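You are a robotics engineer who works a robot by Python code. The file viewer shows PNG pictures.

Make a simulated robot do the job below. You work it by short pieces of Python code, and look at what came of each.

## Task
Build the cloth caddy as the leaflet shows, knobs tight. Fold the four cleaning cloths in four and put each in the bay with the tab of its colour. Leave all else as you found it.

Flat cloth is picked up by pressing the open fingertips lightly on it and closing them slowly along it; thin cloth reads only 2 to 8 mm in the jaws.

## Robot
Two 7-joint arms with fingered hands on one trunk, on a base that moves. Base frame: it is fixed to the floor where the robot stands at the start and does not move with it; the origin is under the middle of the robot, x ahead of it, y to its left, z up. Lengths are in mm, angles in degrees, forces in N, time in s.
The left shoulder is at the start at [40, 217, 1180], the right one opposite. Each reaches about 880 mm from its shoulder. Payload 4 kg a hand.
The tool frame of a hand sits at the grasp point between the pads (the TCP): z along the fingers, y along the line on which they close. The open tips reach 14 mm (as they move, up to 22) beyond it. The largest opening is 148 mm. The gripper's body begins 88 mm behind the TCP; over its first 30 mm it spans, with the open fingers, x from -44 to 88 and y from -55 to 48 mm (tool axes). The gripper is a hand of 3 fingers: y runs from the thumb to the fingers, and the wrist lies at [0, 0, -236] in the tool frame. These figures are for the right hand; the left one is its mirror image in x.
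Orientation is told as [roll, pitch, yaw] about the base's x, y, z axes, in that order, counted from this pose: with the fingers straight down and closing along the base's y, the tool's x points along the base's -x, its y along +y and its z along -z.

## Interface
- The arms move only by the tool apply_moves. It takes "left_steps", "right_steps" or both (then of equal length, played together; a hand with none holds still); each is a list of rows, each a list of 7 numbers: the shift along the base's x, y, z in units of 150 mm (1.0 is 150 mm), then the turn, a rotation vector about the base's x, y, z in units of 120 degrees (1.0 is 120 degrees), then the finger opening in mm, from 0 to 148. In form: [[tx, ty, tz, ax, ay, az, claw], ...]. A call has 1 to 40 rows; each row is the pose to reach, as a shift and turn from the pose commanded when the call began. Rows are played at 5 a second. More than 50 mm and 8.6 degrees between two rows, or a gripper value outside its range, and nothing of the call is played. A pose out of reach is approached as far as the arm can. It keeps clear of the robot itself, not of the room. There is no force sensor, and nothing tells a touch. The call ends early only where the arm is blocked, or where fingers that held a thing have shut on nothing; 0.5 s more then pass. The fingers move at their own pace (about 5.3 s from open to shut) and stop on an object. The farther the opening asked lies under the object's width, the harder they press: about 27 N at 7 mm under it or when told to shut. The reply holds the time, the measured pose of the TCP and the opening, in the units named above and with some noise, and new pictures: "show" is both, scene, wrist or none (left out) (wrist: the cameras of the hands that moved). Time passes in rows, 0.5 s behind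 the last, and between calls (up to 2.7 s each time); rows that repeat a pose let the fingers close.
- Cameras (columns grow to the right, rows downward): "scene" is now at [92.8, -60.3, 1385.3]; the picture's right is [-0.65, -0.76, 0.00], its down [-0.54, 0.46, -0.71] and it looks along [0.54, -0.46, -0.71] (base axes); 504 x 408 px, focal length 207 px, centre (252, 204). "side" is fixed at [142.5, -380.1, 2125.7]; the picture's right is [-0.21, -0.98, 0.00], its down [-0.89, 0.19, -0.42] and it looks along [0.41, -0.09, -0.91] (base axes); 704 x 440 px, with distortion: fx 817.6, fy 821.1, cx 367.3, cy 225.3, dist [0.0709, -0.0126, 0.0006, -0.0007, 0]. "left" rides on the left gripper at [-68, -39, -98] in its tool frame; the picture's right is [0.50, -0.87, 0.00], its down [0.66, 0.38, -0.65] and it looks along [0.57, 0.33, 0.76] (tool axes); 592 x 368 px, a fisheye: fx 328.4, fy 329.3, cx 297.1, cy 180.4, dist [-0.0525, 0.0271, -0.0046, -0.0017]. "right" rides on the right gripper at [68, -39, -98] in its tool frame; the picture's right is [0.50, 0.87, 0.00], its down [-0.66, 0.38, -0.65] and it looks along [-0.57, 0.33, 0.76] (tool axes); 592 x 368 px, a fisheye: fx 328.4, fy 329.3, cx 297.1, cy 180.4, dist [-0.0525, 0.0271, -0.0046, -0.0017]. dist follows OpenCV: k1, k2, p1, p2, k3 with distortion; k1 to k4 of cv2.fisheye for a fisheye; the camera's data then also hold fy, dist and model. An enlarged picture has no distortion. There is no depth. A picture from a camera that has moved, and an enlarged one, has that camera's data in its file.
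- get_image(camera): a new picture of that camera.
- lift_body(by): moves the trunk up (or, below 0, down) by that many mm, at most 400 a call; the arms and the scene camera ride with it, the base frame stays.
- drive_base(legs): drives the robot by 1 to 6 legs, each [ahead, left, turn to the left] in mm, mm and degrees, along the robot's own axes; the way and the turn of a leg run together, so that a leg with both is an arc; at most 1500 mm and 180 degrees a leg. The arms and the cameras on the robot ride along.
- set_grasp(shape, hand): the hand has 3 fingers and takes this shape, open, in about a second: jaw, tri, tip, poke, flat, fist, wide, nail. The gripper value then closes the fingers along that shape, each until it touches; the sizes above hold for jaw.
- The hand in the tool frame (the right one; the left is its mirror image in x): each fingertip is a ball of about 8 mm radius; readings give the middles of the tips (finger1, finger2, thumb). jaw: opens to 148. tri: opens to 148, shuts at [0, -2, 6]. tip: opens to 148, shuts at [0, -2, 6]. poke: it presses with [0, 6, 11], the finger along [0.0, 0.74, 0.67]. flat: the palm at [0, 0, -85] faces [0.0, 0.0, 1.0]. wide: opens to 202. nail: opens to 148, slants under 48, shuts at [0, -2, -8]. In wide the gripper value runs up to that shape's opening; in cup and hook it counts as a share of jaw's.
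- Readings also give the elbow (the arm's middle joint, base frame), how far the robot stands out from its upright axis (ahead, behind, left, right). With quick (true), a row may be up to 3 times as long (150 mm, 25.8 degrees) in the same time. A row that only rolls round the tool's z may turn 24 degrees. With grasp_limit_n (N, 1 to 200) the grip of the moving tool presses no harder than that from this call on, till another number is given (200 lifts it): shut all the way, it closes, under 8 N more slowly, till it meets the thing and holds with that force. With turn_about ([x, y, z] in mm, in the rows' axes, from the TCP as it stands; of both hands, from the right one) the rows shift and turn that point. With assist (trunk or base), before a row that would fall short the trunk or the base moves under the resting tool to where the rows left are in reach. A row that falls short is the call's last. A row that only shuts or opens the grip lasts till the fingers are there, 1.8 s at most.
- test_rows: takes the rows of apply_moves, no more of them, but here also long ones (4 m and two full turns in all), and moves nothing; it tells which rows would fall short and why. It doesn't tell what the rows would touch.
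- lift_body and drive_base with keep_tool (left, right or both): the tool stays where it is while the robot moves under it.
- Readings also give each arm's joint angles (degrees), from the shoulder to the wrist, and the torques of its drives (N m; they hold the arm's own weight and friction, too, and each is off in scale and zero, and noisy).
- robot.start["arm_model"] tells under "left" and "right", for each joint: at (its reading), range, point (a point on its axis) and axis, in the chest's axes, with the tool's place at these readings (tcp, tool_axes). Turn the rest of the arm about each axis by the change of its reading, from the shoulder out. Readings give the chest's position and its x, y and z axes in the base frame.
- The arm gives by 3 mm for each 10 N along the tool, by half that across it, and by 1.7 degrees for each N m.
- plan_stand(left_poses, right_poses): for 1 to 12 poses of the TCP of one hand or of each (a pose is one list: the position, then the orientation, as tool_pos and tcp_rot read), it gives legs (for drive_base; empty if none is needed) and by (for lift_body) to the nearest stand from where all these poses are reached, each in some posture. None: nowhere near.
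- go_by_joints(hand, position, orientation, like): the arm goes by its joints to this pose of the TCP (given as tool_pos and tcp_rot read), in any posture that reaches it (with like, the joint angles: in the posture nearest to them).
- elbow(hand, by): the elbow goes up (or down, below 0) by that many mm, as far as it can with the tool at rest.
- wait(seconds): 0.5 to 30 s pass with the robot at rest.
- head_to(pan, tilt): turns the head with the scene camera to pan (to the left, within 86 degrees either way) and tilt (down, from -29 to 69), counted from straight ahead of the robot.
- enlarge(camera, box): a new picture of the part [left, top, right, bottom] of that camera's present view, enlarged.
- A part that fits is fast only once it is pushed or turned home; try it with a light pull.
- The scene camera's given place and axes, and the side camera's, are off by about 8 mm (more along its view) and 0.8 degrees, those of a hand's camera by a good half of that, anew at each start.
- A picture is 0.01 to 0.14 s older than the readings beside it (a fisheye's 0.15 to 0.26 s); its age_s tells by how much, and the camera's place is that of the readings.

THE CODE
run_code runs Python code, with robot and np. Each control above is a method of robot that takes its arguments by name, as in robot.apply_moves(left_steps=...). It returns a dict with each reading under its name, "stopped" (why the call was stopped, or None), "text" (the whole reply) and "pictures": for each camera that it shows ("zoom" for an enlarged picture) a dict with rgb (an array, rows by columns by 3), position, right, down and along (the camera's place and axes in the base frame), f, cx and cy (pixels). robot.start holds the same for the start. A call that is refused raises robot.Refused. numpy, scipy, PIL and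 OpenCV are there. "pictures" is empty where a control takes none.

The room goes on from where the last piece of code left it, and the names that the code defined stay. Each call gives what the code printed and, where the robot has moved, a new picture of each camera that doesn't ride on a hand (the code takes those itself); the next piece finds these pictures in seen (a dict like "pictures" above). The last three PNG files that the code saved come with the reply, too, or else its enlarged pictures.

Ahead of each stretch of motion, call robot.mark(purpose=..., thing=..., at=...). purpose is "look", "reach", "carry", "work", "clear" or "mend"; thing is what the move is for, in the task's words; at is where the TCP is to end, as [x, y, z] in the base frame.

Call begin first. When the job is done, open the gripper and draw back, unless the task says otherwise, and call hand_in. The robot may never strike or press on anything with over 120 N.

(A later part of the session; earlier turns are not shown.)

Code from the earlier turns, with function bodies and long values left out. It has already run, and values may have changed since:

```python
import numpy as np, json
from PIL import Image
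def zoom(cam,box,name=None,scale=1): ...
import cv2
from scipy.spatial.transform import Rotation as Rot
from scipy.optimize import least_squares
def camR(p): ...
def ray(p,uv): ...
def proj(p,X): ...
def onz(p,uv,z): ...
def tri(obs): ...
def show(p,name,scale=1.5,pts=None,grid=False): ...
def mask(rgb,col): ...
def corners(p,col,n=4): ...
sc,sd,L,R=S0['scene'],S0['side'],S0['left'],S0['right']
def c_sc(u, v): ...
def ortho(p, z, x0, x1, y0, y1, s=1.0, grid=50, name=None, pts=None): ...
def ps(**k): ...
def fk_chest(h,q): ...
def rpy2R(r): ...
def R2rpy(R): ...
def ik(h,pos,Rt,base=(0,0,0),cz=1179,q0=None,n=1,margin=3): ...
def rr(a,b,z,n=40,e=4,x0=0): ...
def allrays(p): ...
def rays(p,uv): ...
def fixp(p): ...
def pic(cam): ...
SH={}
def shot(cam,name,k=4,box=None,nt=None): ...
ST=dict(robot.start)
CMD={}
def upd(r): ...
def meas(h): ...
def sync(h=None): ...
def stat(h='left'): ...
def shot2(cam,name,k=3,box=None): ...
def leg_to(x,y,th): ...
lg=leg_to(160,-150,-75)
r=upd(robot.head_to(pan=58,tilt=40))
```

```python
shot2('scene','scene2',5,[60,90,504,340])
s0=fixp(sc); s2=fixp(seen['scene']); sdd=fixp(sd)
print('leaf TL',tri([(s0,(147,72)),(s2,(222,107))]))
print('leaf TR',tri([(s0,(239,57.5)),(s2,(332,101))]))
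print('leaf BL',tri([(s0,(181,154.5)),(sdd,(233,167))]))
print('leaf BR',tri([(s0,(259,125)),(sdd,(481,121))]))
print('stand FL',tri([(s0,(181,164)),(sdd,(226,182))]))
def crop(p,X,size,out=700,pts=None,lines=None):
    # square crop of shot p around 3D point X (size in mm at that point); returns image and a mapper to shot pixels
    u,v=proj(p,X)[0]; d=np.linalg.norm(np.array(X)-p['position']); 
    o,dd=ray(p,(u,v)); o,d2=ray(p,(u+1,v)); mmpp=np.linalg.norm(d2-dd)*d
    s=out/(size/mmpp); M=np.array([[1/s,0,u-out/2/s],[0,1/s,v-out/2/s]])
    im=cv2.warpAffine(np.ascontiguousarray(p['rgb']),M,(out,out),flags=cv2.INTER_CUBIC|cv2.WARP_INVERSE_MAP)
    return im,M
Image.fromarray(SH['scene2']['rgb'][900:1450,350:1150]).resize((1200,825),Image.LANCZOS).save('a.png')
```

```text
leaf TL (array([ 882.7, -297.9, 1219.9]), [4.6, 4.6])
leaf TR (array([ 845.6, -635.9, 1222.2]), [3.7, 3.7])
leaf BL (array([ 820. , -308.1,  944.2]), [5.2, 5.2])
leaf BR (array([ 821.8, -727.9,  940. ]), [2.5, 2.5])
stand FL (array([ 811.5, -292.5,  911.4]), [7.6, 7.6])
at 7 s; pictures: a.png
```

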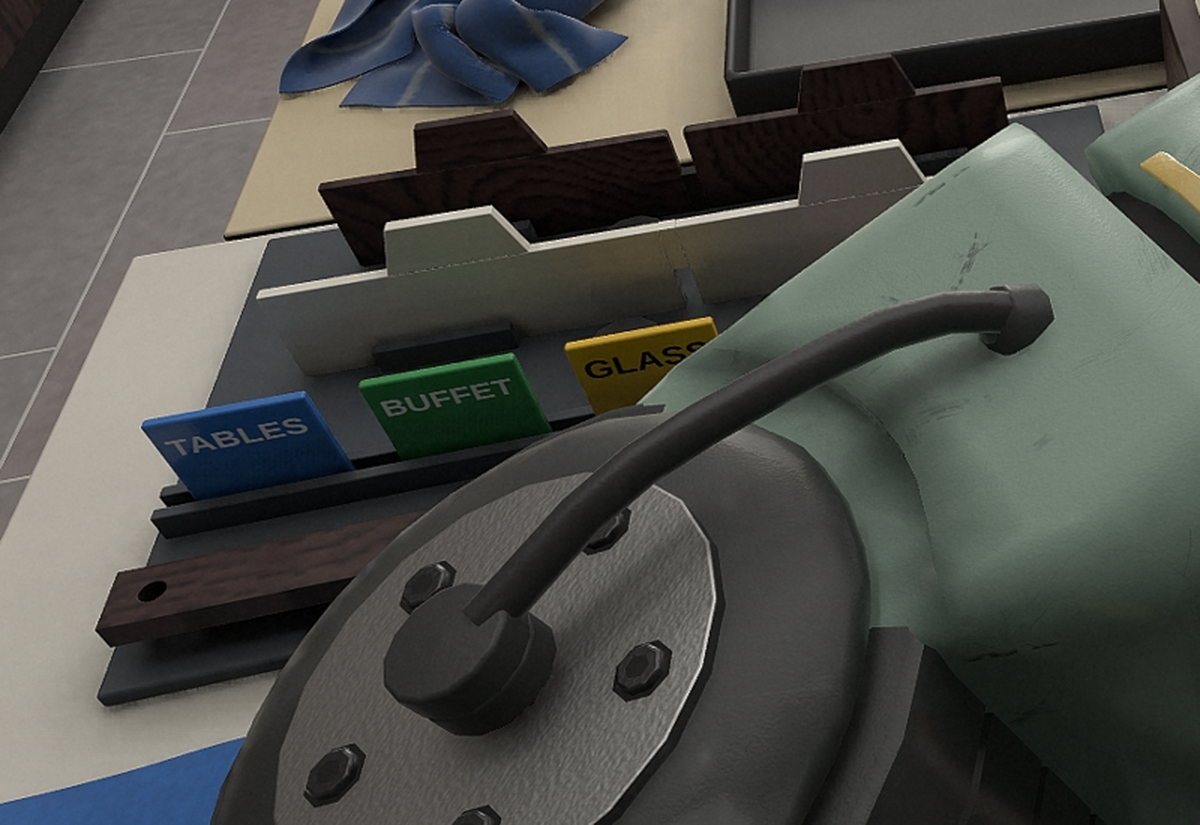

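```python
from scipy.spatial.transform import Slerp
from scipy.ndimage import gaussian_filter1d
def Rz(a): return Rot.from_euler('z',a,degrees=True).as_matrix()
def toR(r):
    if r is None: return None
    if np.isscalar(r): return rpy2R([0,0,r])
    r=np.array(r,float); return r if r.shape==(3,3) else rpy2R(r)
def seg_rows(a,b,step,astep):
    ang=np.degrees(np.linalg.norm(Rot.from_matrix(b[1]@a[1].T).as_rotvec()))
    return max(np.linalg.norm(b[0]-a[0])/step,ang/astep,abs(b[2]-a[2])/5.6*0,1e-3)
def path(h,wps,step=40,astep=7.5,n=None,ease=True,smooth=0.6,start=None):
    """wps: list of (pos, rot, grip[, step]); None keeps the value before. Gives a list of poses, one for each row."""
    P=[list(start or CMD[h])]; T=[0.]
    for w in wps:
        a=P[-1]; b=[a[0] if w[0] is None else np.array(w[0],float),a[1] if w[1] is None else toR(w[1]),a[2] if w[2] is None else float(w[2])]
        T.append(T[-1]+seg_rows(a,b,w[3] if len(w)>3 else step,astep)); P.append(b)
    T=np.array(T); tot=T[-1]; ramp=min(2.0,tot) if ease else 0.
    N=max(1,int(np.ceil(tot+ramp-1e-6))) if n is None else n
    tt=np.linspace(0,1,N*10+1)
    if ease and N>2:
        a=min(.5,ramp/max(tot+ramp,1e-6)); v=np.minimum(1,np.minimum(tt,1-tt)/a+.1); s=np.r_[0,np.cumsum((v[1:]+v[:-1])/2)]; s=s/s[-1]*tot
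    else: s=tt*tot
    pos=np.c_[[np.interp(s,T,[p[0][i] for p in P]) for i in range(3)]].T
    if smooth and len(P)>2:
        pad=40; ext=np.vstack([2*pos[0]-pos[1:pad+1][::-1],pos,2*pos[-1]-pos[-pad-1:-1][::-1]]) if len(pos)>pad+1 else None
        if ext is not None: pos=gaussian_filter1d(ext,smooth*10,axis=0)[pad:-pad]; pos[-1]=P[-1][0]
    Rs=Slerp(T,Rot.from_matrix([p[1] for p in P]))(np.clip(s,0,tot)).as_matrix()
    g=np.interp(s,T,[p[2] for p in P])
    return [[pos[i],Rs[i],float(g[i])] for i in range(10,len(s),10)]
def torows(h,poses,ref=None):
    p0,Rr,_=ref or CMD[h]; out=[]; prev=np.zeros(3)
    for p,Rm,g in poses:
        rv=Rot.from_matrix(Rm@Rr.T).as_rotvec(); a=np.linalg.norm(rv)
        if a>1e-6:
            alt=rv*(1-2*np.pi/a)
            if np.linalg.norm(alt-prev)<np.linalg.norm(rv-prev): rv=alt
        prev=rv
        out.append([float(x) for x in np.r_[(p-p0)/150,np.degrees(rv)/120,np.clip(g,0,148)]])
    return out
def play(left=None,right=None,**kw):
    hs={h:list(v) for h,v in (('left',left),('right',right)) if v}
    N=max(len(v) for v in hs.values())
    for v in hs.values(): v+= [v[-1]]*(N-len(v))
    for i in range(0,N,40):
        args={h+'_steps':torows(h,v[i:i+40]) for h,v in hs.items()}
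        r=upd(robot.apply_moves(show='none',**args,**kw))
        if r['stopped']:
            print('STOPPED',r['stopped']); sync(); return r
        for h,v in hs.items(): CMD[h]=list(v[i:i+40][-1])
    return r
def test(left=None,right=None):
    args={}
    for h,v in (('left',left),('right',right)):
        if v:
            idx=np.unique(np.linspace(0,len(v)-1,min(40,len(v))).round().astype(int)); args[h+'_steps']=torows(h,[v[i] for i in idx])
    try: print('test:',robot.test_rows(**args)['text'])
    except Exception as e: print('test ERR',e)
def mv(h,wps,step=40,astep=7.5,hold=0,n=None,ease=True,smooth=.6,**kw):
    ps_=path(h,wps,step,astep,n,ease,smooth); ps_+=[ps_[-1]]*hold
    r=play(**{h:ps_},**kw); stat(h); return r
pa=path('left',[((420,-570,1085),-35,120),((560,-500,1090),5,100),((700,-330,1090),60,60),((800,-120,1070),85,40),((940,-15,1000),90,40)])
print(len(pa)); test(left=pa)
```

```text
31
test: every row is in reach
left fingertips at the last pose, as now bent (base frame): [[900.0, 57.0, 995.0], [900.0, -85.0, 995.0], [1023.0, -14.0, 995.0]]
at 7 s; pictures: scene, side
```

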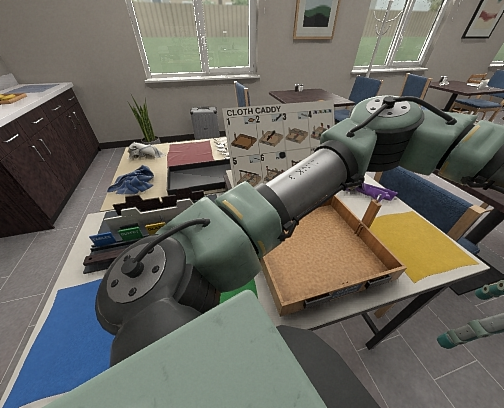

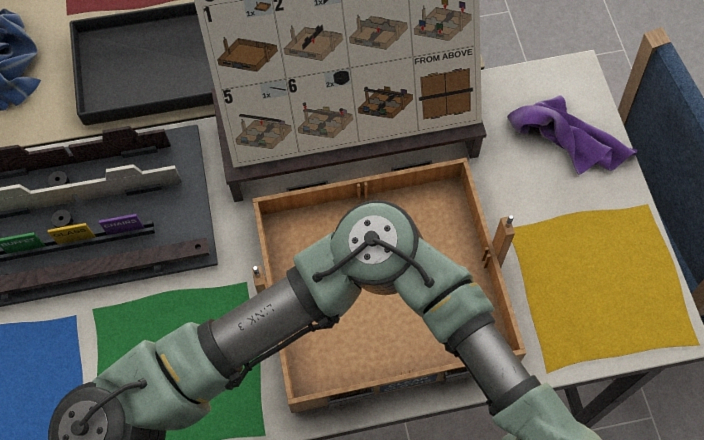

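```python
robot.mark(purpose='reach',thing='dark divider',at=[940,-15,1000])
mv('left',[((420,-570,1085),-35,148),((610,-470,1085),15,148)]); shot2('left','L3',3)
mv('left',[((715,-300,1085),65,148)]); shot2('left','L4',3)
mv('left',[((810,-60,1075),88,120)]); shot2('left','L5',3)
for n,f in [('L3','a'),('L4','b'),('L5','c')]: Image.fromarray(SH[n]['rgb']).resize((1184,736),Image.LANCZOS).save(f+'.png')
```

```text
left t 10.9 pos [611.2, -469.5, 1085.9] rot [0.0, 0.1, 15.0] w 148.0 q [118.3, 61.9, -100.8, 107.7, -115.9, 123.4, 2.6] stopped None
left t 13.3 pos [715.7, -299.6, 1085.6] rot [0.1, -0.1, 65.1] w 148.0 q [132.7, 90.7, -103.0, 115.3, -146.9, 159.4, 7.4] stopped None
left t 16.3 pos [811.1, -58.7, 1075.9] rot [0.1, 0.0, 87.9] w 118.5 q [80.2, 126.1, -63.2, 102.1, -131.3, 136.4, -0.1] stopped None
at 16 s; pictures: scene, side, a.png, b.png, c.png
```

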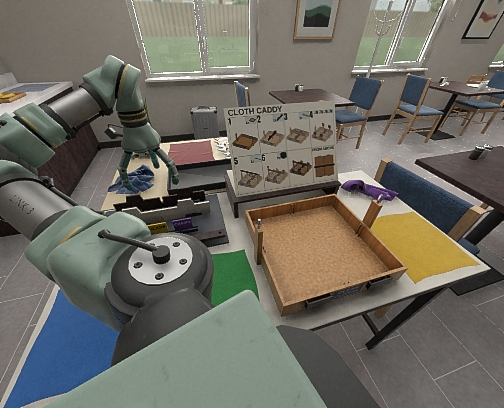

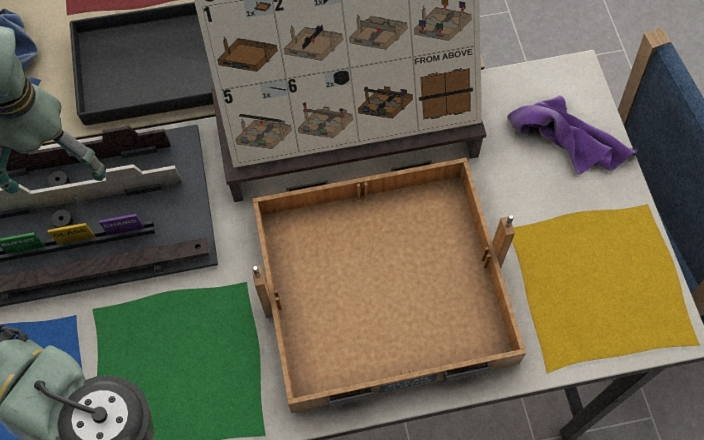

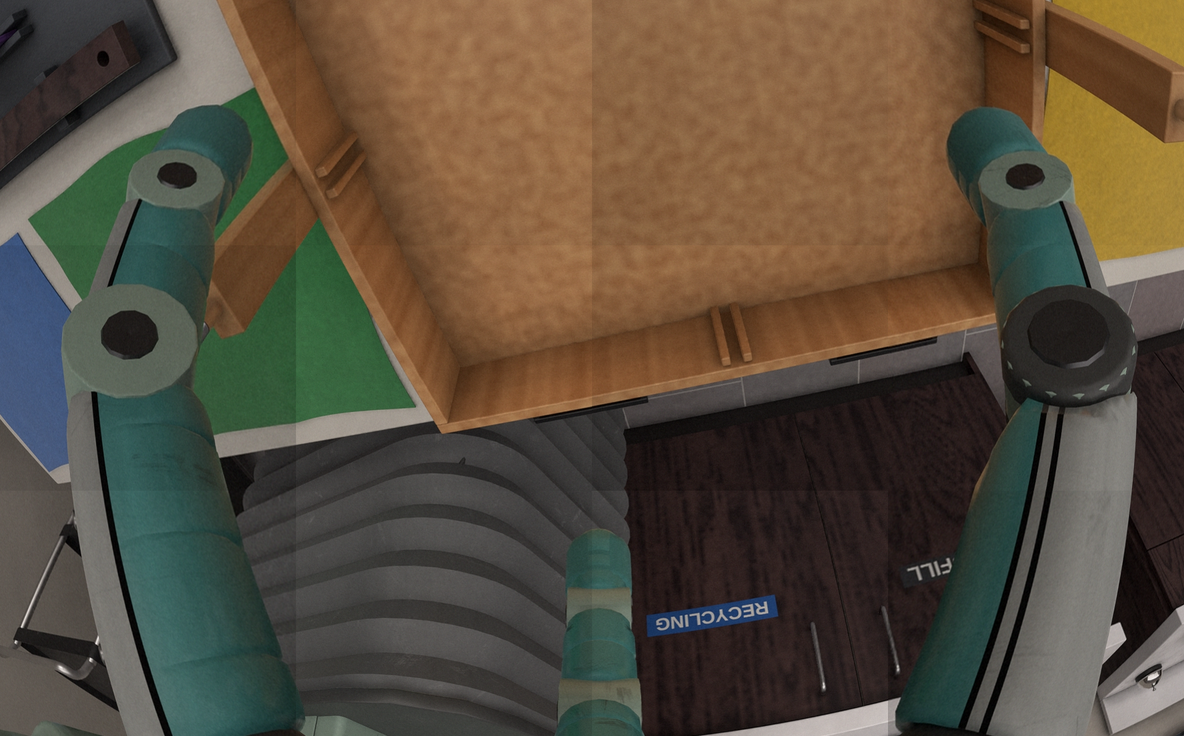

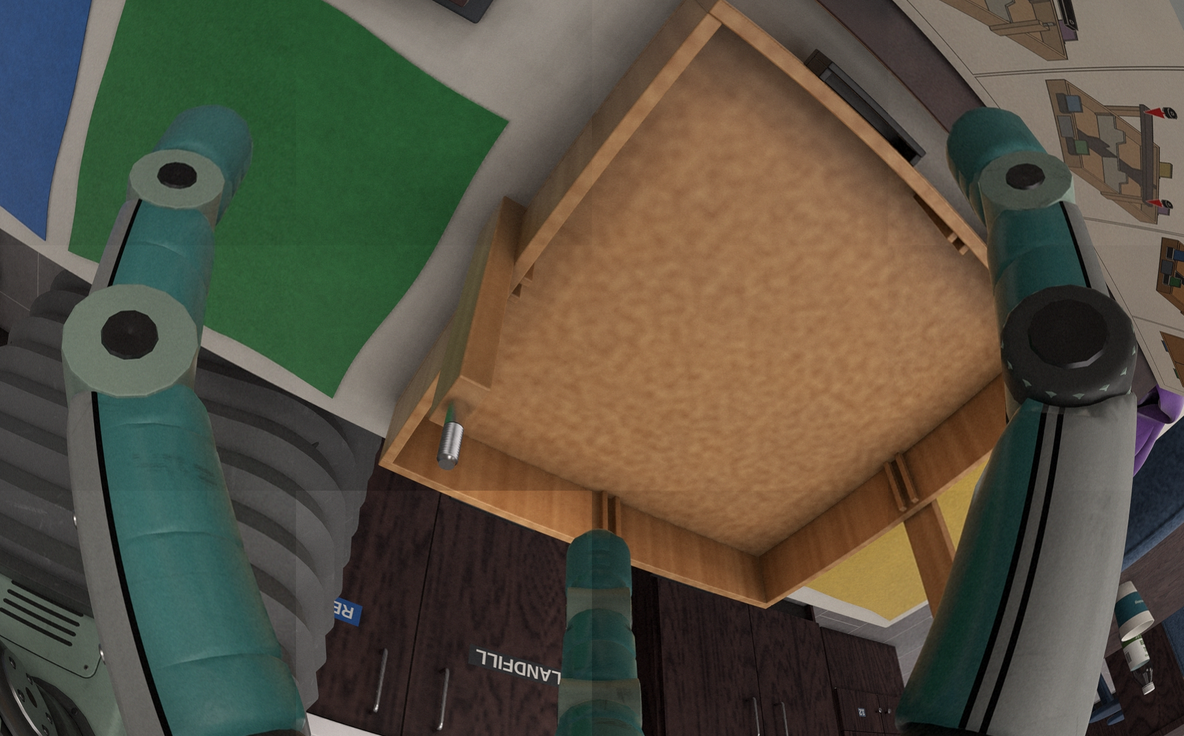

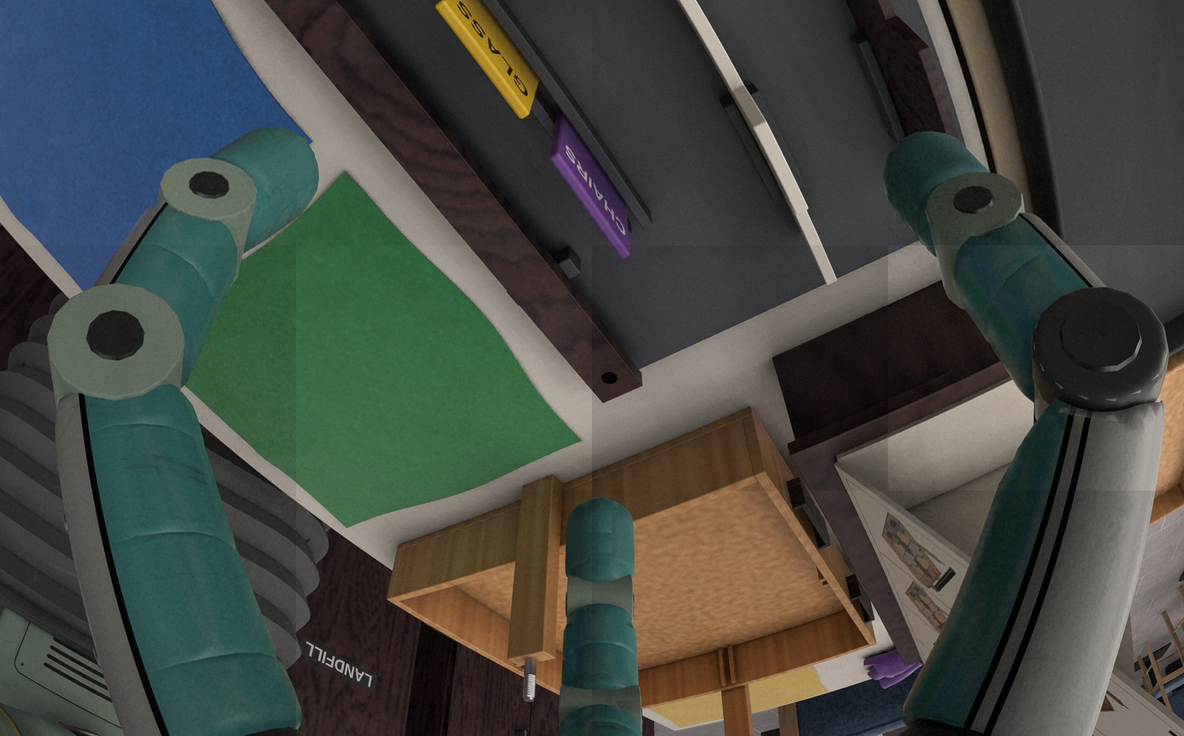

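```python
shot2('side','side2',5,[0,110,704,440]); shot2('scene','scene3',5,[60,90,504,340])
OBS={}
def add(sn,sc_,d):
    k=SH[sn]['k']
    for n,(u,v) in d.items(): OBS[(n,sn)]=np.array([(u+.5)*k/sc_-.5,(v+.5)*k/sc_-.5])
add('R0',2,dict(FLt=(645,307),FRt=(50,50),BLt=(427,587),FLb=(638,245),gNR=(724,250),gNL=(951,401),gFL=(755,559),bNR=(972,408),bFR=(775,563)))
add('L1',2,dict(FLt=(490,250),gNR=(524,275),gNL=(415,526),bNR=(412,543),bNL=(371,645)))
add('L3',2,dict(FLt=(444,433),gNR=(416,406),gFL=(28,218),bFR=(19,233),barHR=(103,58),bNR=(52,471)))
add('L4',2,dict(FLt=(379,465),FRt=(767,608),gFR=(509,121),gNR=(332,398),bNR=(46,240)))
add('L5',2,dict(FLt=(387,599),FLb=(399,545),BLt=(764,472),BLb=(750,407),BRt=(876,646),gFR=(582,440),gNR=(347,527),gFL=(345,170),bFR=(312,143),barHR=(609,378)))
add('L0',2,dict(gNL=(618,161),bNR=(572,193),bNL=(245,378),bFL=(5,95)))
add('L2',1.5,dict(FRt=(68,60),FRb=(128,27),FLt=(324,434),FLb=(332,376),gNR=(373,404),gNL=(421,496),bNR=(422,503)))
PT={}
def tri_all():
    for n in sorted(set(k[0] for k in OBS)):
        o=[(CAL(SH[s]),uv) for (m,s),uv in OBS.items() if m==n]
        if len(o)>1: PT[n],e=tri(o); print(n,PT[n],e)
CAL=lambda p:p
tri_all()
def sheet(keys,name,half=24,sc_=3,cols=8,pred=False):
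    tiles=[]
    for n,s in keys:
        u,v=OBS[(n,s)]; W=2*half*sc_; M=np.array([[1/sc_,0,u-(W/2)/sc_],[0,1/sc_,v-(W/2)/sc_]])
        im=cv2.warpAffine(SH[s]['rgb'],M,(W,W),flags=cv2.INTER_CUBIC|cv2.WARP_INVERSE_MAP)
        im=np.clip(im*(170./max(np.percentile(im,95),40)),0,255).astype(np.uint8); c=W//2
        for a,b in ((-14,-4),(4,14)): cv2.line(im,(c+a,c),(c+b,c),(255,0,0),1); cv2.line(im,(c,c+a),(c,c+b),(255,0,0),1)
        cv2.putText(im,n+' '+s,(2,11),0,.4,(255,255,0),1); im[-1]=0; im[:,-1]=0; tiles.append(im)
    while len(tiles)%cols: tiles.append(tiles[0]*0)
    Image.fromarray(np.vstack([np.hstack(tiles[i:i+cols]) for i in range(0,len(tiles),cols)])).save(name)
sheet(list(OBS),'a.png',half=12,sc_=6)
```

```text
BLt [ 774.7 -322.7  911.4] [0.8, 0.8]
FLb [ 426.3 -324.4  850.5] [1.2, 1.5, 1.3]
FLt [ 427.1 -322.4  912.9] [0.6, 1.9, 1.2, 2.2, 2.2, 3.3]
FRt [ 433.9 -688.3  911.3] [4.1, 2.9, 3.1]
bFR [656.2 -10.3 853.3] [1.2, 1.6, 1.1]
bNL [407.5 249.  850.7] [1.0, 1.0]
bNR [425.2  -2.2 878.8] [31.8, 29.5, 97.1, 16.4, 12.4, 20.8]
barHR [ 720.2 -218.7  886.6] [0.7, 0.7]
gFL [660.9 -34.4 853.2] [0.6, 0.6, 1.2]
gFR [ 658.9 -284.3  856.2] [0.4, 0.4]
gNL [411.  -33.4 858.2] [3.9, 4.9, 2.7, 9.1]
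gNR [ 401.5 -277.5  853.3] [0.3, 1.8, 0.8, 1.6, 2.5, 3.1]
at 16 s; pictures: a.png
```

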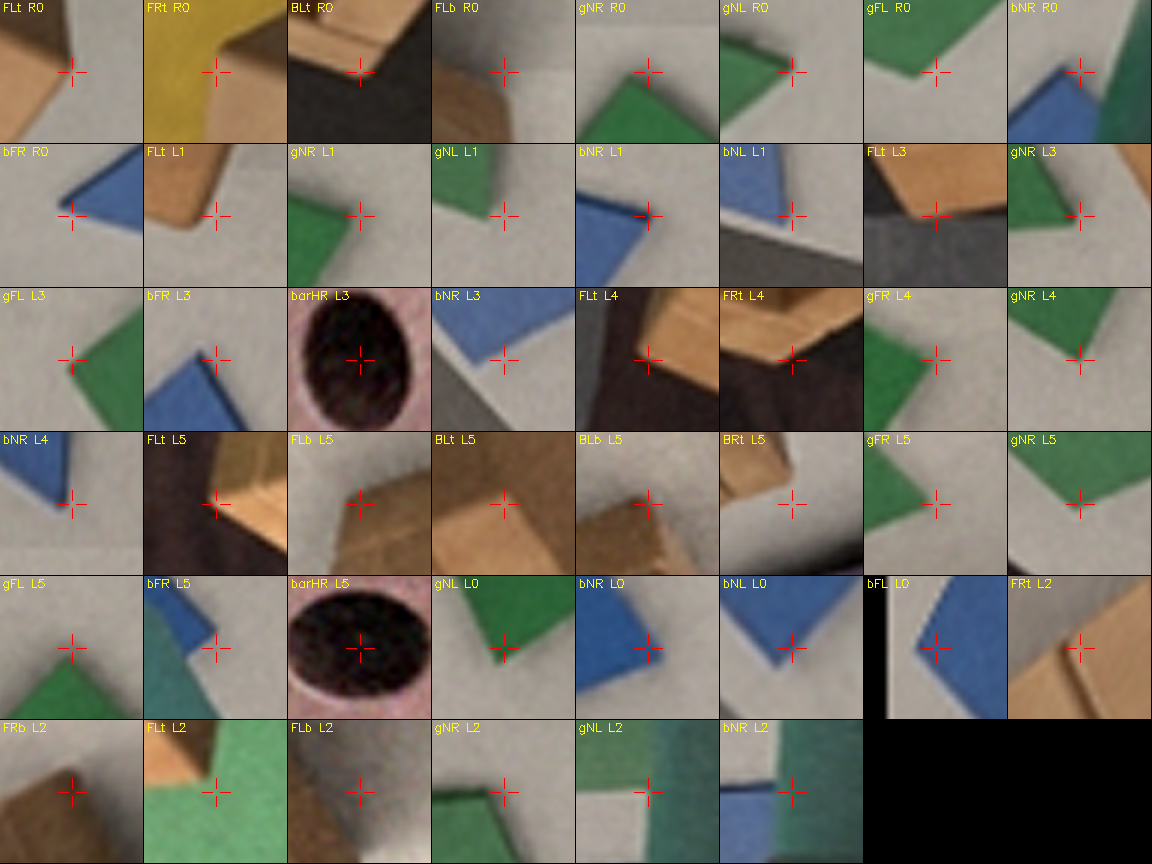

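```python
def fix(keys,d,half=12,sc_=6,cols=8):
    W=2*half*sc_
    for i,k in enumerate(keys):
        if i not in d: continue
        if d[i] is None: OBS.pop(k,None); continue
        cx=(i%cols)*W+W/2; cy=(i//cols)*W+W/2
        assert abs(d[i][0]-cx)<=W/2+2 and abs(d[i][1]-cy)<=W/2+2,(i,k)
        OBS[k]=OBS[k]+np.array([d[i][0]-cx,d[i][1]-cy])/sc_
keys=list(OBS)
fix(keys,dict(enumerate([(72,68),(219,48),(361,76),(503,93),(630,74),(793,67),(917,79),(1064,66),(59,205),(192,231),(353,215),(490,221),(653,218),(786,227),(912,219),(1079,226),(66,368),(200,350),(357,361),(476,367),(637,350),(779,365),(931,363),(1080,360),(65,513),(208,502),(348,498),(506,492),(641,494),(794,475),(933,501),(1076,509),(68,653),(218,628),(359,644),(499,665),(664,661),(779,668),(915,649),(1062,642),(76,767),(209,779),None,(488,791),None,None])))
OBS[('bNL','L3')]=OBS.pop(('bNR','L3'))
DEL={c:np.zeros(6) for c in ['left','right','scene','side']}; DS={}
def CAL(p,d=None,ds=None):
    d=DEL[p['cam']] if d is None else d
    Rm=camR(p); Rn=Rm@Rot.from_rotvec(np.radians(d[3:])).as_matrix(); pos=np.array(p['position'])+Rm@d[:3]
    ds=DS.get(p.get('name')) if ds is None else ds
    if ds is not None: Rn=Rot.from_rotvec(np.radians(ds[3:])).as_matrix()@Rn; pos=pos+ds[:3]
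    q=dict(p); q['position']=pos; q['right'],q['down'],q['along']=Rn.T; return q
PRI={'left':(3,.35),'right':(3,.35),'scene':(7,.6),'side':(8,.6)}
def BA(verbose=True,thr=0.08):
    names=sorted(n for n in set(k[0] for k in OBS) if sum(k[0]==n for k in OBS)>1)
    for n in names:
        PT[n],_=tri([(CAL(SH[s]),uv) for (m,s),uv in OBS.items() if m==n])
    ks=[k for k in OBS if k[0] in names]; shots=sorted(set(k[1] for k in ks)); cams=list(DEL)
    dirs=np.array([rays(SH[s],OBS[(n,s)])[0]@camR(SH[s]) for n,s in ks])
    sig=np.array([max(0.7/SH[s]['f'],0.00025) for n,s in ks])
    pi=np.array([names.index(k[0]) for k in ks]); si=np.array([shots.index(k[1]) for k in ks])
    Rn=np.array([camR(SH[s]) for s in shots]); Pn=np.array([SH[s]['position'] for s in shots]); ci=np.array([cams.index(SH[s]['cam']) for s in shots])
    sp=np.array([[1e-3]*6 if SH[s]['cam']=='side' else ([.5]*3+[.1]*3) for s in shots])
    pr=np.array([[PRI[c][0]]*3+[PRI[c][1]]*3 for c in cams])
    def un(x): return x[:24].reshape(4,6),x[24:24+6*len(shots)].reshape(-1,6),x[24+6*len(shots):].reshape(-1,3)
    def res(x):
        d,ds,P=un(x); dd=d[ci]
        Rr=Rot.from_rotvec(np.radians(ds[:,3:])).as_matrix()@Rn@Rot.from_rotvec(np.radians(dd[:,3:])).as_matrix()
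        pos=Pn+np.einsum('sij,sj->si',Rn,dd[:,:3])+ds[:,:3]
        v=np.einsum('kji,kj->ki',Rr[si],P[pi]-pos[si]); dist=np.linalg.norm(v,axis=1)
        return (v/dist[:,None]-dirs),dist
    def f(x):
        d,ds,P=un(x); e,dist=res(x)
        return np.r_[(e/np.hypot(sig,.15/dist)[:,None]).ravel(),(d/pr).ravel(),(ds/sp).ravel()]
    x0=np.r_[np.array([DEL[c] for c in cams]).ravel(),np.array([DS.get(s,np.zeros(6)) for s in shots]).ravel(),np.array([PT[n] for n in names]).ravel()]
    s_=least_squares(f,x0,loss='soft_l1',f_scale=2,x_scale='jac'); d,ds,P=un(s_.x)
    for i,c in enumerate(cams): DEL[c]=d[i]
    for i,s in enumerate(shots): DS[s]=ds[i]
    for i,n in enumerate(names): PT[n]=P[i]
    e,dist=res(s_.x); mm=np.linalg.norm(e,axis=1)*dist
    cov=np.linalg.inv(s_.jac.T@s_.jac); sd_=np.sqrt(np.diag(cov))
    if verbose:
        for i,c in enumerate(cams): print(c,np.round(DEL[c],2).tolist(),'+-',np.round(sd_[6*i:6*i+6],2).tolist())
        print('rms mm',np.sqrt((mm**2).mean()).round(2),'bad',[(k,round(m,1)) for k,m in zip(ks,mm) if m>1.0])
        print({s:np.round(DS[s],2).tolist() for s in shots if np.abs(DS[s]/sp[shots.index(s)]).max()>1.5})
    return names
for n in BA(): print(n,PT[n])
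```

```text
left [-1.07, -2.97, 1.51, -0.34, -0.05, 0.24] +- [0.88, 1.71, 1.9, 0.1, 0.12, 0.1]
right [1.42, 5.39, -0.31, 0.42, -0.11, -0.28] +- [1.12, 1.93, 1.9, 0.16, 0.15, 0.16]
scene [-0.0, 0.0, -0.0, -0.0, 0.0, 0.0] +- [7.0, 7.0, 7.0, 0.6, 0.6, 0.6]
side [-0.0, 0.0, -0.0, -0.0, 0.0, 0.0] +- [8.0, 8.0, 8.0, 0.6, 0.6, 0.6]
rms mm 0.23 bad []
{}
BLt [ 774.8 -320.   912.5]
FLb [ 428.8 -321.5  853. ]
FLt [ 429.  -320.7  912.3]
FRt [ 431.5 -687.8  914.1]
bFR [657.8  -9.3 851.1]
bNL [410.  248.5 852. ]
bNR [404.3  -2.5 852.9]
barHR [ 720.1 -218.6  885.3]
gFL [661.8 -34.8 853. ]
gFR [ 657.5 -284.1  855.2]
gNL [408.6 -28.4 853.4]
gNR [ 403.4 -277.2  853.9]
at 16 s; pictures: none, as the robot has not moved
```

```python
add('side2',1,dict(gFR=(247,283),gFL=(94,309),gNR=(264,435),FLt=(289,401),BLt=(253,198),FRt=(524,352),BRt=(466,158),barHR=(198,246)))
add('side1',1,dict(bFR=(75,316)))
add('scene0',1,dict(gFR=(202.5,195),gFL=(137,226),gNR=(240,237),gNL=(165.5,284),bNR=(156,292),bNL=(36.5,369),bFL=(33,276),FLt=(246,213),BLt=(193,166),BRt=(260,139)))
add('scene3',1,dict(FLt=(279,309),FRt=(406,268),BLt=(245,208),BRt=(335,194),gFR=(247,251),barHR=(221,238)))
keys=[k for k in OBS if k[1][0]=='s']
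sheet(keys,'a.png',half=24,sc_=3); print(list(enumerate(keys)))
```

```text
[(0, ('gFR', 'side2')), (1, ('gFL', 'side2')), (2, ('gNR', 'side2')), (3, ('FLt', 'side2')), (4, ('BLt', 'side2')), (5, ('FRt', 'side2')), (6, ('BRt', 'side2')), (7, ('barHR', 'side2')), (8, ('bFR', 'side1')), (9, ('gFR', 'scene0')), (10, ('gFL', 'scene0')), (11, ('gNR', 'scene0')), (12, ('gNL', 'scene0')), (13, ('bNR', 'scene0')), (14, ('bNL', 'scene0')), (15, ('bFL', 'scene0')), (16, ('FLt', 'scene0')), (17, ('BLt', 'scene0')), (18, ('BRt', 'scene0')), (19, ('FLt', 'scene3')), (20, ('FRt', 'scene3')), (21, ('BLt', 'scene3')), (22, ('BRt', 'scene3')), (23, ('gFR', 'scene3')), (24, ('barHR', 'scene3'))]
at 16 s; pictures: a.png
```

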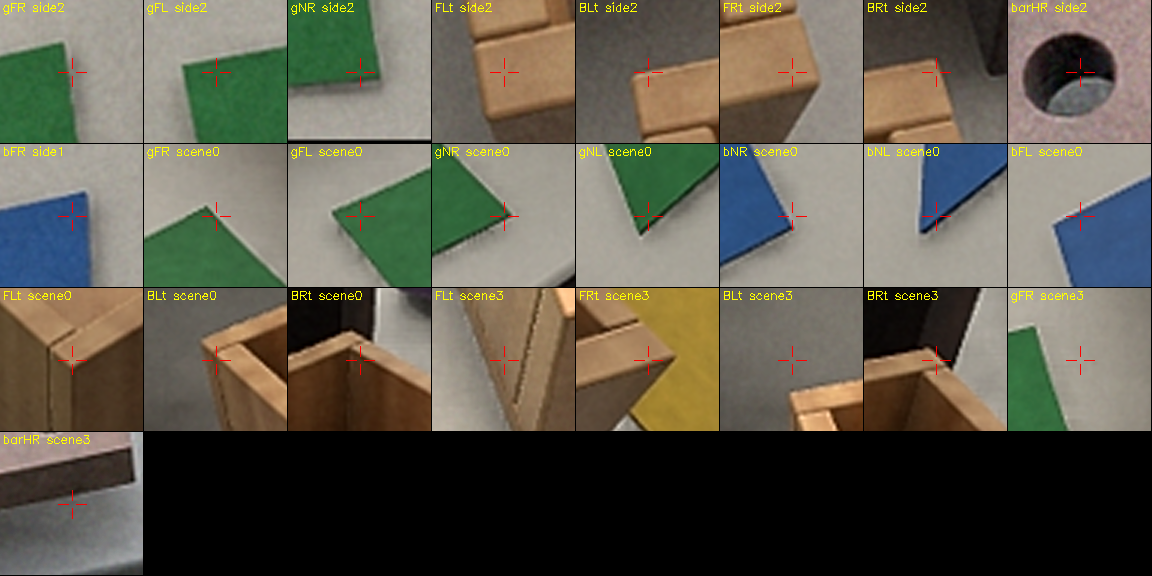

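```python
fix(keys,dict(enumerate([(65,42),(183,66),(381,78),(487,121),(631,75),(821,82),(938,57),(1070,74),(88,192),(207,205),(331,212),(513,214),(640,234),(794,227),(920,232),(1053,226),(72,367),(201,343),(354,331),(563,319),(677,357),(790,393),(930,346),(1035,325),None])),half=24,sc_=3)
for n in BA(): print(n,PT[n])
def view(s,X,size,out=380,up=None,pts=None,lines=None,gain=True,label=None):
    """virtual pinhole view of shot s aimed at X; gives a camera dict with rgb"""
    p=CAL(SH[s]) if isinstance(s,str) else s; X=np.array(X,float); a=X-p['position']; d=np.linalg.norm(a); a/=d
    up=np.array(up if up is not None else ([0,0,1] if abs(a[2])<.85 else [1,0,0]),float)
    r=np.cross(a,up); r/=np.linalg.norm(r); dn=np.cross(a,r)
    W,H=(out,out) if np.isscalar(out) else out
    q=dict(position=p['position'],right=r,down=dn,along=a,f=W*d/size,cx=(W-1)/2,cy=(H-1)/2,src=s)
    v,u=np.mgrid[0:H,0:W]; uv=proj(p,p['position']+100*rays(q,np.c_[u.ravel(),v.ravel()])).astype(np.float32)
    src=p['rgb']; ratio=p['f']/q['f']
    if ratio>1.5: src=cv2.GaussianBlur(src,(0,0),ratio*.35)
    im=cv2.remap(np.ascontiguousarray(src),uv[:,0].reshape(H,W),uv[:,1].reshape(H,W),cv2.INTER_CUBIC)
    if gain: im=np.clip(255*(im/max(np.percentile(im,99),40)*.85)**.8,0,255).astype(np.uint8)
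    q['raw']=im.copy()
    if lines is not None:
        for ln in lines:
            pp=proj(q,ln); cv2.polylines(im,[np.round(pp*16).astype(np.int32)],False,(0,255,255),1,cv2.LINE_AA,4)
    if pts is not None:
        for u,v in proj(q,pts):
            if abs(u)<5000 and abs(v)<5000: cv2.drawMarker(im,(int(round(u)),int(round(v))),(255,0,0),cv2.MARKER_CROSS,9,1)
    cv2.putText(im,label or (s if isinstance(s,str) else ''),(2,12),0,.45,(255,255,0),1); q['rgb']=im; return q
VS={}
def mont(vs,name,cols=3):
    H,W=vs[0]['rgb'].shape[:2]; t=[v['rgb'] for v in vs]
    while len(t)%cols: t.append(t[0]*0)
    Image.fromarray(np.vstack([np.hstack(t[i:i+cols]) for i in range(0,len(t),cols)])).save(name); VS[name[0]]=(vs,cols,W,H)
def pk(m,x,y):
    vs,cols,W,H=VS[m]; return vs[int(y//H)*cols+int(x//W)],(x%W,y%H)
def T3(*o):
    X,e=tri([pk(*a) for a in o]); return X,e
def Z3(o,z): return onz(*pk(*o),z)
def addv(n,*o):
    for a in o:
        q,uv=pk(*a); OBS[(n,q['src'])]=proj(CAL(SH[q['src']]),q['position']+100*rays(q,uv))[0]
mont([view('L3',(440,-504,895),70),view('side2',(440,-504,905),70),view('R0',(440,-504,905),70),
      view('side2',(765,-504,895),70),view('scene3',(765,-504,895),70),view('R0',(765,-504,895),70),
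      view('L3',(602,-332,895),70),view('L1',(602,-332,895),70),view('side2',(602,-332,895),70)],'a.png')
mont([view('L3',(602,-676,895),70),view('L4',(602,-676,895),70),view('side2',(602,-676,895),70),
      view('L4',(602,-312,1015),60),view('L5',(602,-312,1015),60),view('side2',(602,-312,1015),60),
      view('scene3',(602,-697,1015),60),view('side2',(602,-697,1015),60),view('R0',(602,-312,1015),60)],'b.png')
```

```text
left [-0.56, -2.85, 2.62, -0.31, -0.13, 0.18] +- [0.79, 1.62, 1.77, 0.09, 0.11, 0.1]
right [1.21, 4.52, 0.32, 0.36, -0.05, -0.27] +- [1.05, 1.73, 1.77, 0.14, 0.14, 0.14]
scene [-4.32, 0.5, -16.02, -0.06, 0.07, -0.81] +- [1.41, 2.19, 1.77, 0.14, 0.13, 0.11]
side [-5.29, -2.11, 3.28, -0.17, 0.05, -0.4] +- [3.47, 4.33, 2.64, 0.19, 0.15, 0.1]
rms mm 0.29 bad []
{'L2': [-0.17, 0.06, -0.35, 0.08, 0.06, -0.16], 'L4': [0.05, -0.41, 0.37, -0.16, 0.07, -0.23], 'L5': [-0.1, 0.01, 0.03, 0.05, 0.1, 0.16]}
BLt [ 774.5 -319.4  911.8]
BRt [ 776.2 -685.1  913.4]
FLb [ 428.5 -321.5  852.8]
FLt [ 428.7 -320.8  912.2]
FRt [ 430.8 -686.7  913.9]
bFL [663.7 241.4 849.6]
bFR [657.2  -9.5 851.2]
bNL [409.6 248.1 851.9]
bNR [404.   -2.4 852.5]
barHR [ 719.8 -218.1  885.1]
gFL [661.2 -34.9 853.2]
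gFR [ 656.2 -285.   853.3]
gNL [408.3 -28.1 852.9]
gNR [ 403.2 -277.3  853.8]
at 16 s; pictures: a.png, b.png
```

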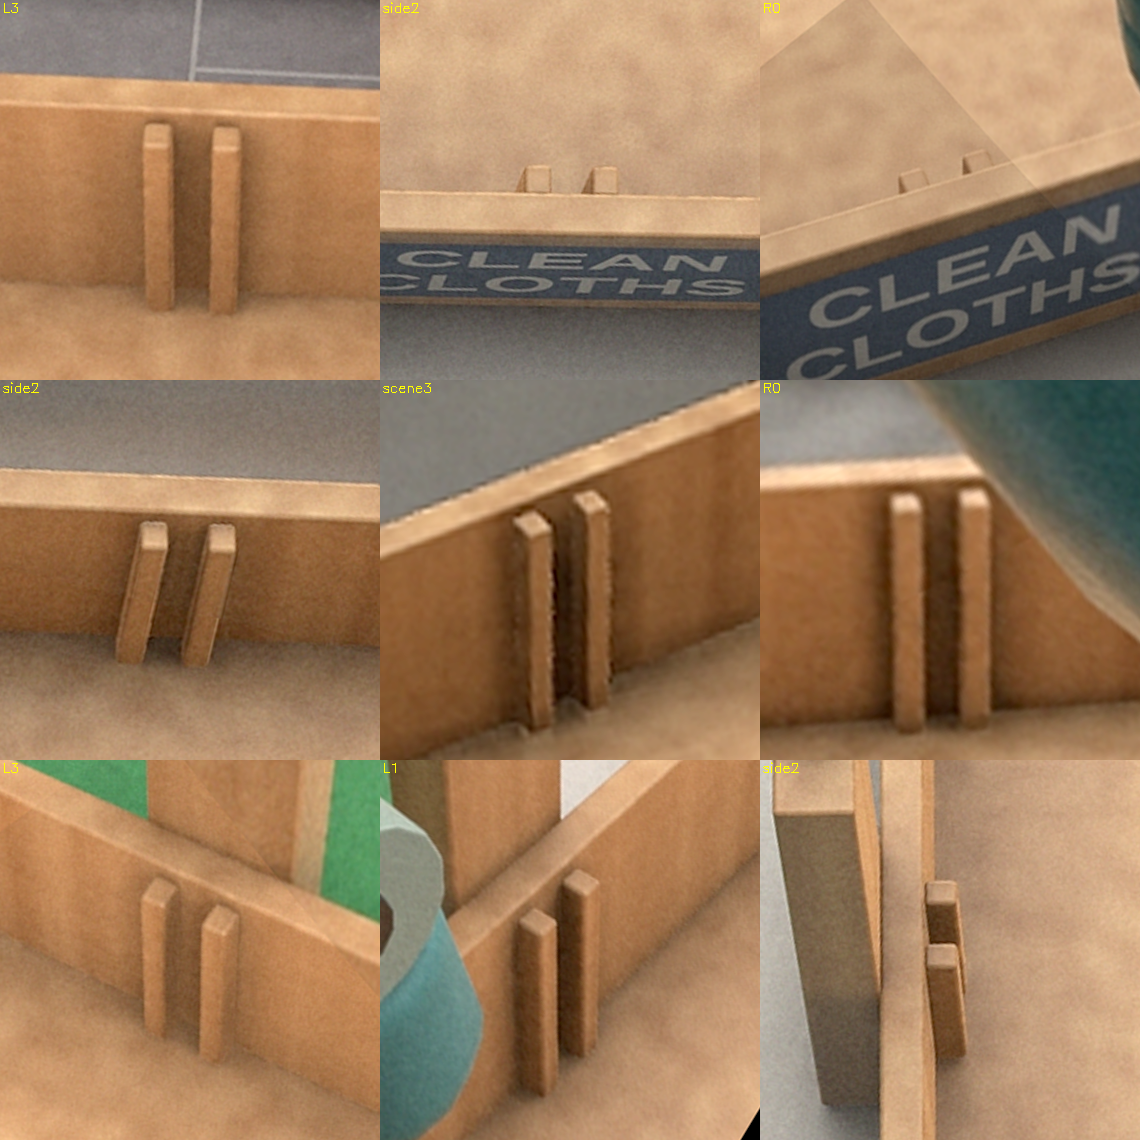

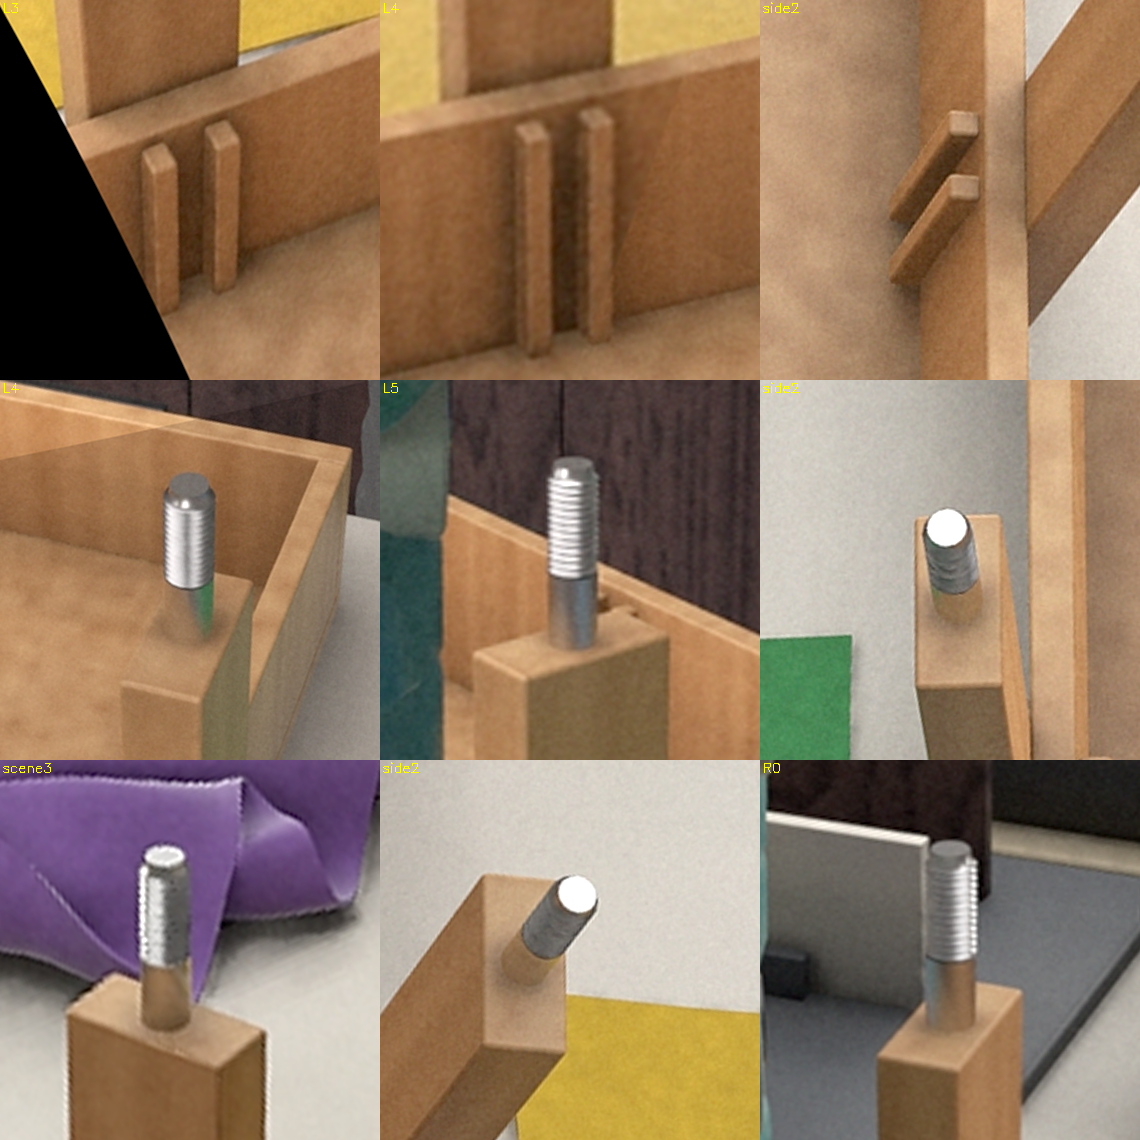

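```python
addv('F2',('a',157,133),('a',605,184)); addv('F1',('a',227,136),('a',538,182))
addv('B1',('a',154,535),('a',532,522),('a',906,502)); addv('B2',('a',222,537),('a',590,502),('a',974,499))
addv('Lf',('a',160,889),('a',538,922),('a',942,956)); addv('Lb',('a',221,917),('a',581,882),('a',942,892))
addv('Rb',('a',159,154),('a',531,130),('a',963,123)); addv('Rf',('a',221,132),('a',595,118),('a',963,186))
addv('sL',('b',190,487),('b',573,465),('b',946,527),('b',950,849)); addv('sR',('b',164,855),('b',577,893))
addv('pLfl',('b',917,688),('b',960,1066),('b',668,636)); addv('pLfr',('b',1002,686),('b',1021,992) ); OBS.pop(('pLfr','R0')); OBS.pop(('pLfl','R0'))
addv('pLfr',('b',1021,992)) if False else None
addv('pLbl',('b',916,516),('b',527,680),('b',201,701)); addv('pLbr',('b',999,516),('b',474,656),('b',122,683))
for n in BA(): print(n,PT[n])
mont([view('side2',(424,-412,895),110,570),view('R0',(424,-412,895),110,570),view('side2',(782,-412,895),110,570),view('L4',(782,-412,895),110,570)],'a.png',2)
```

```text
left [-0.51, -2.29, 2.1, -0.23, -0.12, 0.15] +- [0.72, 1.58, 1.73, 0.08, 0.1, 0.09]
right [1.2, 4.7, 0.85, 0.36, -0.03, -0.28] +- [0.99, 1.71, 1.73, 0.14, 0.13, 0.13]
scene [-3.58, 0.2, -15.9, -0.08, -0.01, -0.81] +- [1.36, 2.12, 1.73, 0.14, 0.13, 0.11]
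side [-5.36, 0.93, 2.72, -0.03, 0.04, -0.45] +- [2.71, 2.89, 2.57, 0.13, 0.12, 0.09]
rms mm 2.02 bad [(('Rb', 'side2'), np.float64(12.8)), (('Rf', 'L3'), np.float64(5.9)), (('Rf', 'side2'), np.float64(14.3)), (('Rf', 'R0'), np.float64(1.0))]
{'L2': [-0.15, 0.23, -0.58, 0.12, 0.08, -0.2], 'L4': [-0.17, -0.41, 0.52, -0.16, 0.03, -0.22], 'L5': [0.04, 0.04, -0.15, 0.08, 0.15, 0.18]}
B1 [ 764.6 -495.5  909.9]
B2 [ 765.2 -508.1  909.3]
BLt [ 774.8 -319.1  911.7]
BRt [ 777.  -685.1  912.8]
F1 [ 440.  -497.6  910.2]
F2 [ 440.  -510.1  910.1]
FLb [ 428.8 -321.3  852.8]
FLt [ 428.7 -320.8  912.2]
FRt [ 431.3 -686.7  913.6]
Lb [ 607.8 -330.8  908.7]
Lf [ 595.4 -330.9  908.8]
Rb [ 447.8 -508.7  913.3]
Rf [ 438.  -504.5  910.3]
bFL [664.  241.9 849.8]
bFR [657.1  -9.2 851.3]
bNL [409.5 248.3 851.9]
bNR [404.1  -2.4 852.7]
barHR [ 720.  -217.8  885.1]
gFL [661.1 -34.7 853.3]
gFR [ 656.3 -284.9  853.3]
gNL [408.3 -28.2 853.1]
gNR [ 403.2 -277.3  853.9]
pLbl [ 616.3 -305.4 1002. ]
pLbr [ 616.3 -318.7 1001.6]
pLfl [ 587.  -305.8 1001.8]
sL [ 601.9 -312.  1032.2]
sR [ 604.2 -692.7 1033.5]
at 16 s; pictures: a.png
```

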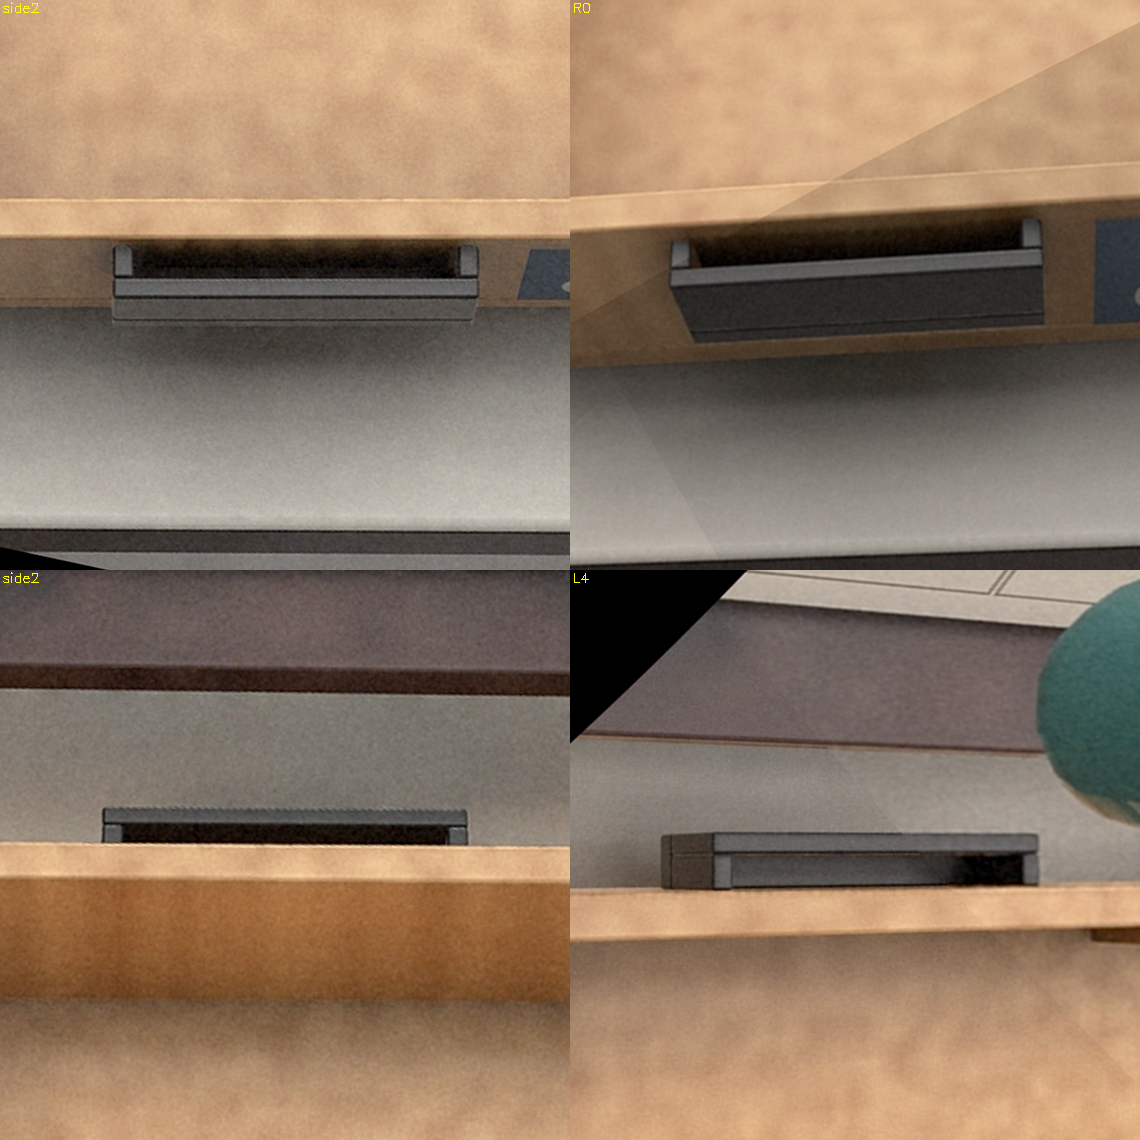

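```python
for k in list(OBS):
    if k[0] in ('Rb','Rf'): OBS.pop(k)
addv('Rb',('b',159,154),('b',531,130),('b',963,123)); addv('Rf',('b',221,132),('b',595,118),('b',963,186))
addv('hB1',('a',114,297),('a',670,287)); addv('hB2',('a',479,296),('a',1043,266)); addv('hY1',('a',102,808),('a',713,833)); addv('hY2',('a',467,811),('a',1038,834))
BA()
for n in ['Rb','Rf','hB1','hB2','hY1','hY2']: print(n,PT[n])
mont([view('side2',(424,-595,895),110,380),view('R0',(424,-595,895),110,380),view('scene3',(424,-595,895),110,380),view('side2',(782,-595,895),110,380),view('L5',(782,-595,895),110,380),view('L5',(782,-412,895),110,380)],'a.png',3)
mont([view('side1',(900,-100,900),280,(1100,560),up=[1,0,0]),view('scene2',(900,-20,910),420,(1100,560))],'b.png',1)
mont([view('L5',(880,-150,900),220,(1100,800),up=[1,0,0])],'c.png',1)
```

```text
left [-0.74, -2.56, 2.34, -0.28, -0.07, 0.18] +- [0.72, 1.57, 1.72, 0.09, 0.1, 0.09]
right [1.84, 3.97, 0.04, 0.35, -0.09, -0.26] +- [0.96, 1.69, 1.73, 0.13, 0.13, 0.13]
scene [-4.31, 1.02, -16.64, -0.04, 0.1, -0.78] +- [1.34, 2.1, 1.73, 0.14, 0.13, 0.11]
side [-5.07, 3.1, 2.84, 0.02, 0.05, -0.31] +- [2.56, 2.92, 2.53, 0.13, 0.11, 0.09]
rms mm 4.99 bad [(('FRt', 'L4'), np.float64(1.1)), (('Rb', 'side2'), np.float64(36.8)), (('Rf', 'side2'), np.float64(36.8))]
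{'L2': [-0.14, 0.32, -0.74, 0.08, 0.1, -0.15], 'L3': [1.0, 0.5, -0.1, 0.06, -0.11, 0.18], 'L4': [-0.33, -0.33, 0.71, -0.27, 0.05, -0.35]}
Rb [ 609.6 -675.2  908.2]
Rf [ 597.4 -675.2  907.9]
hB1 [ 417.7 -378.9  907.7]
hB2 [ 418.1 -448.4  907.9]
hY1 [ 784.8 -377.5  906.9]
hY2 [ 785.1 -447.4  907. ]
at 16 s; pictures: a.png, b.png, c.png
```

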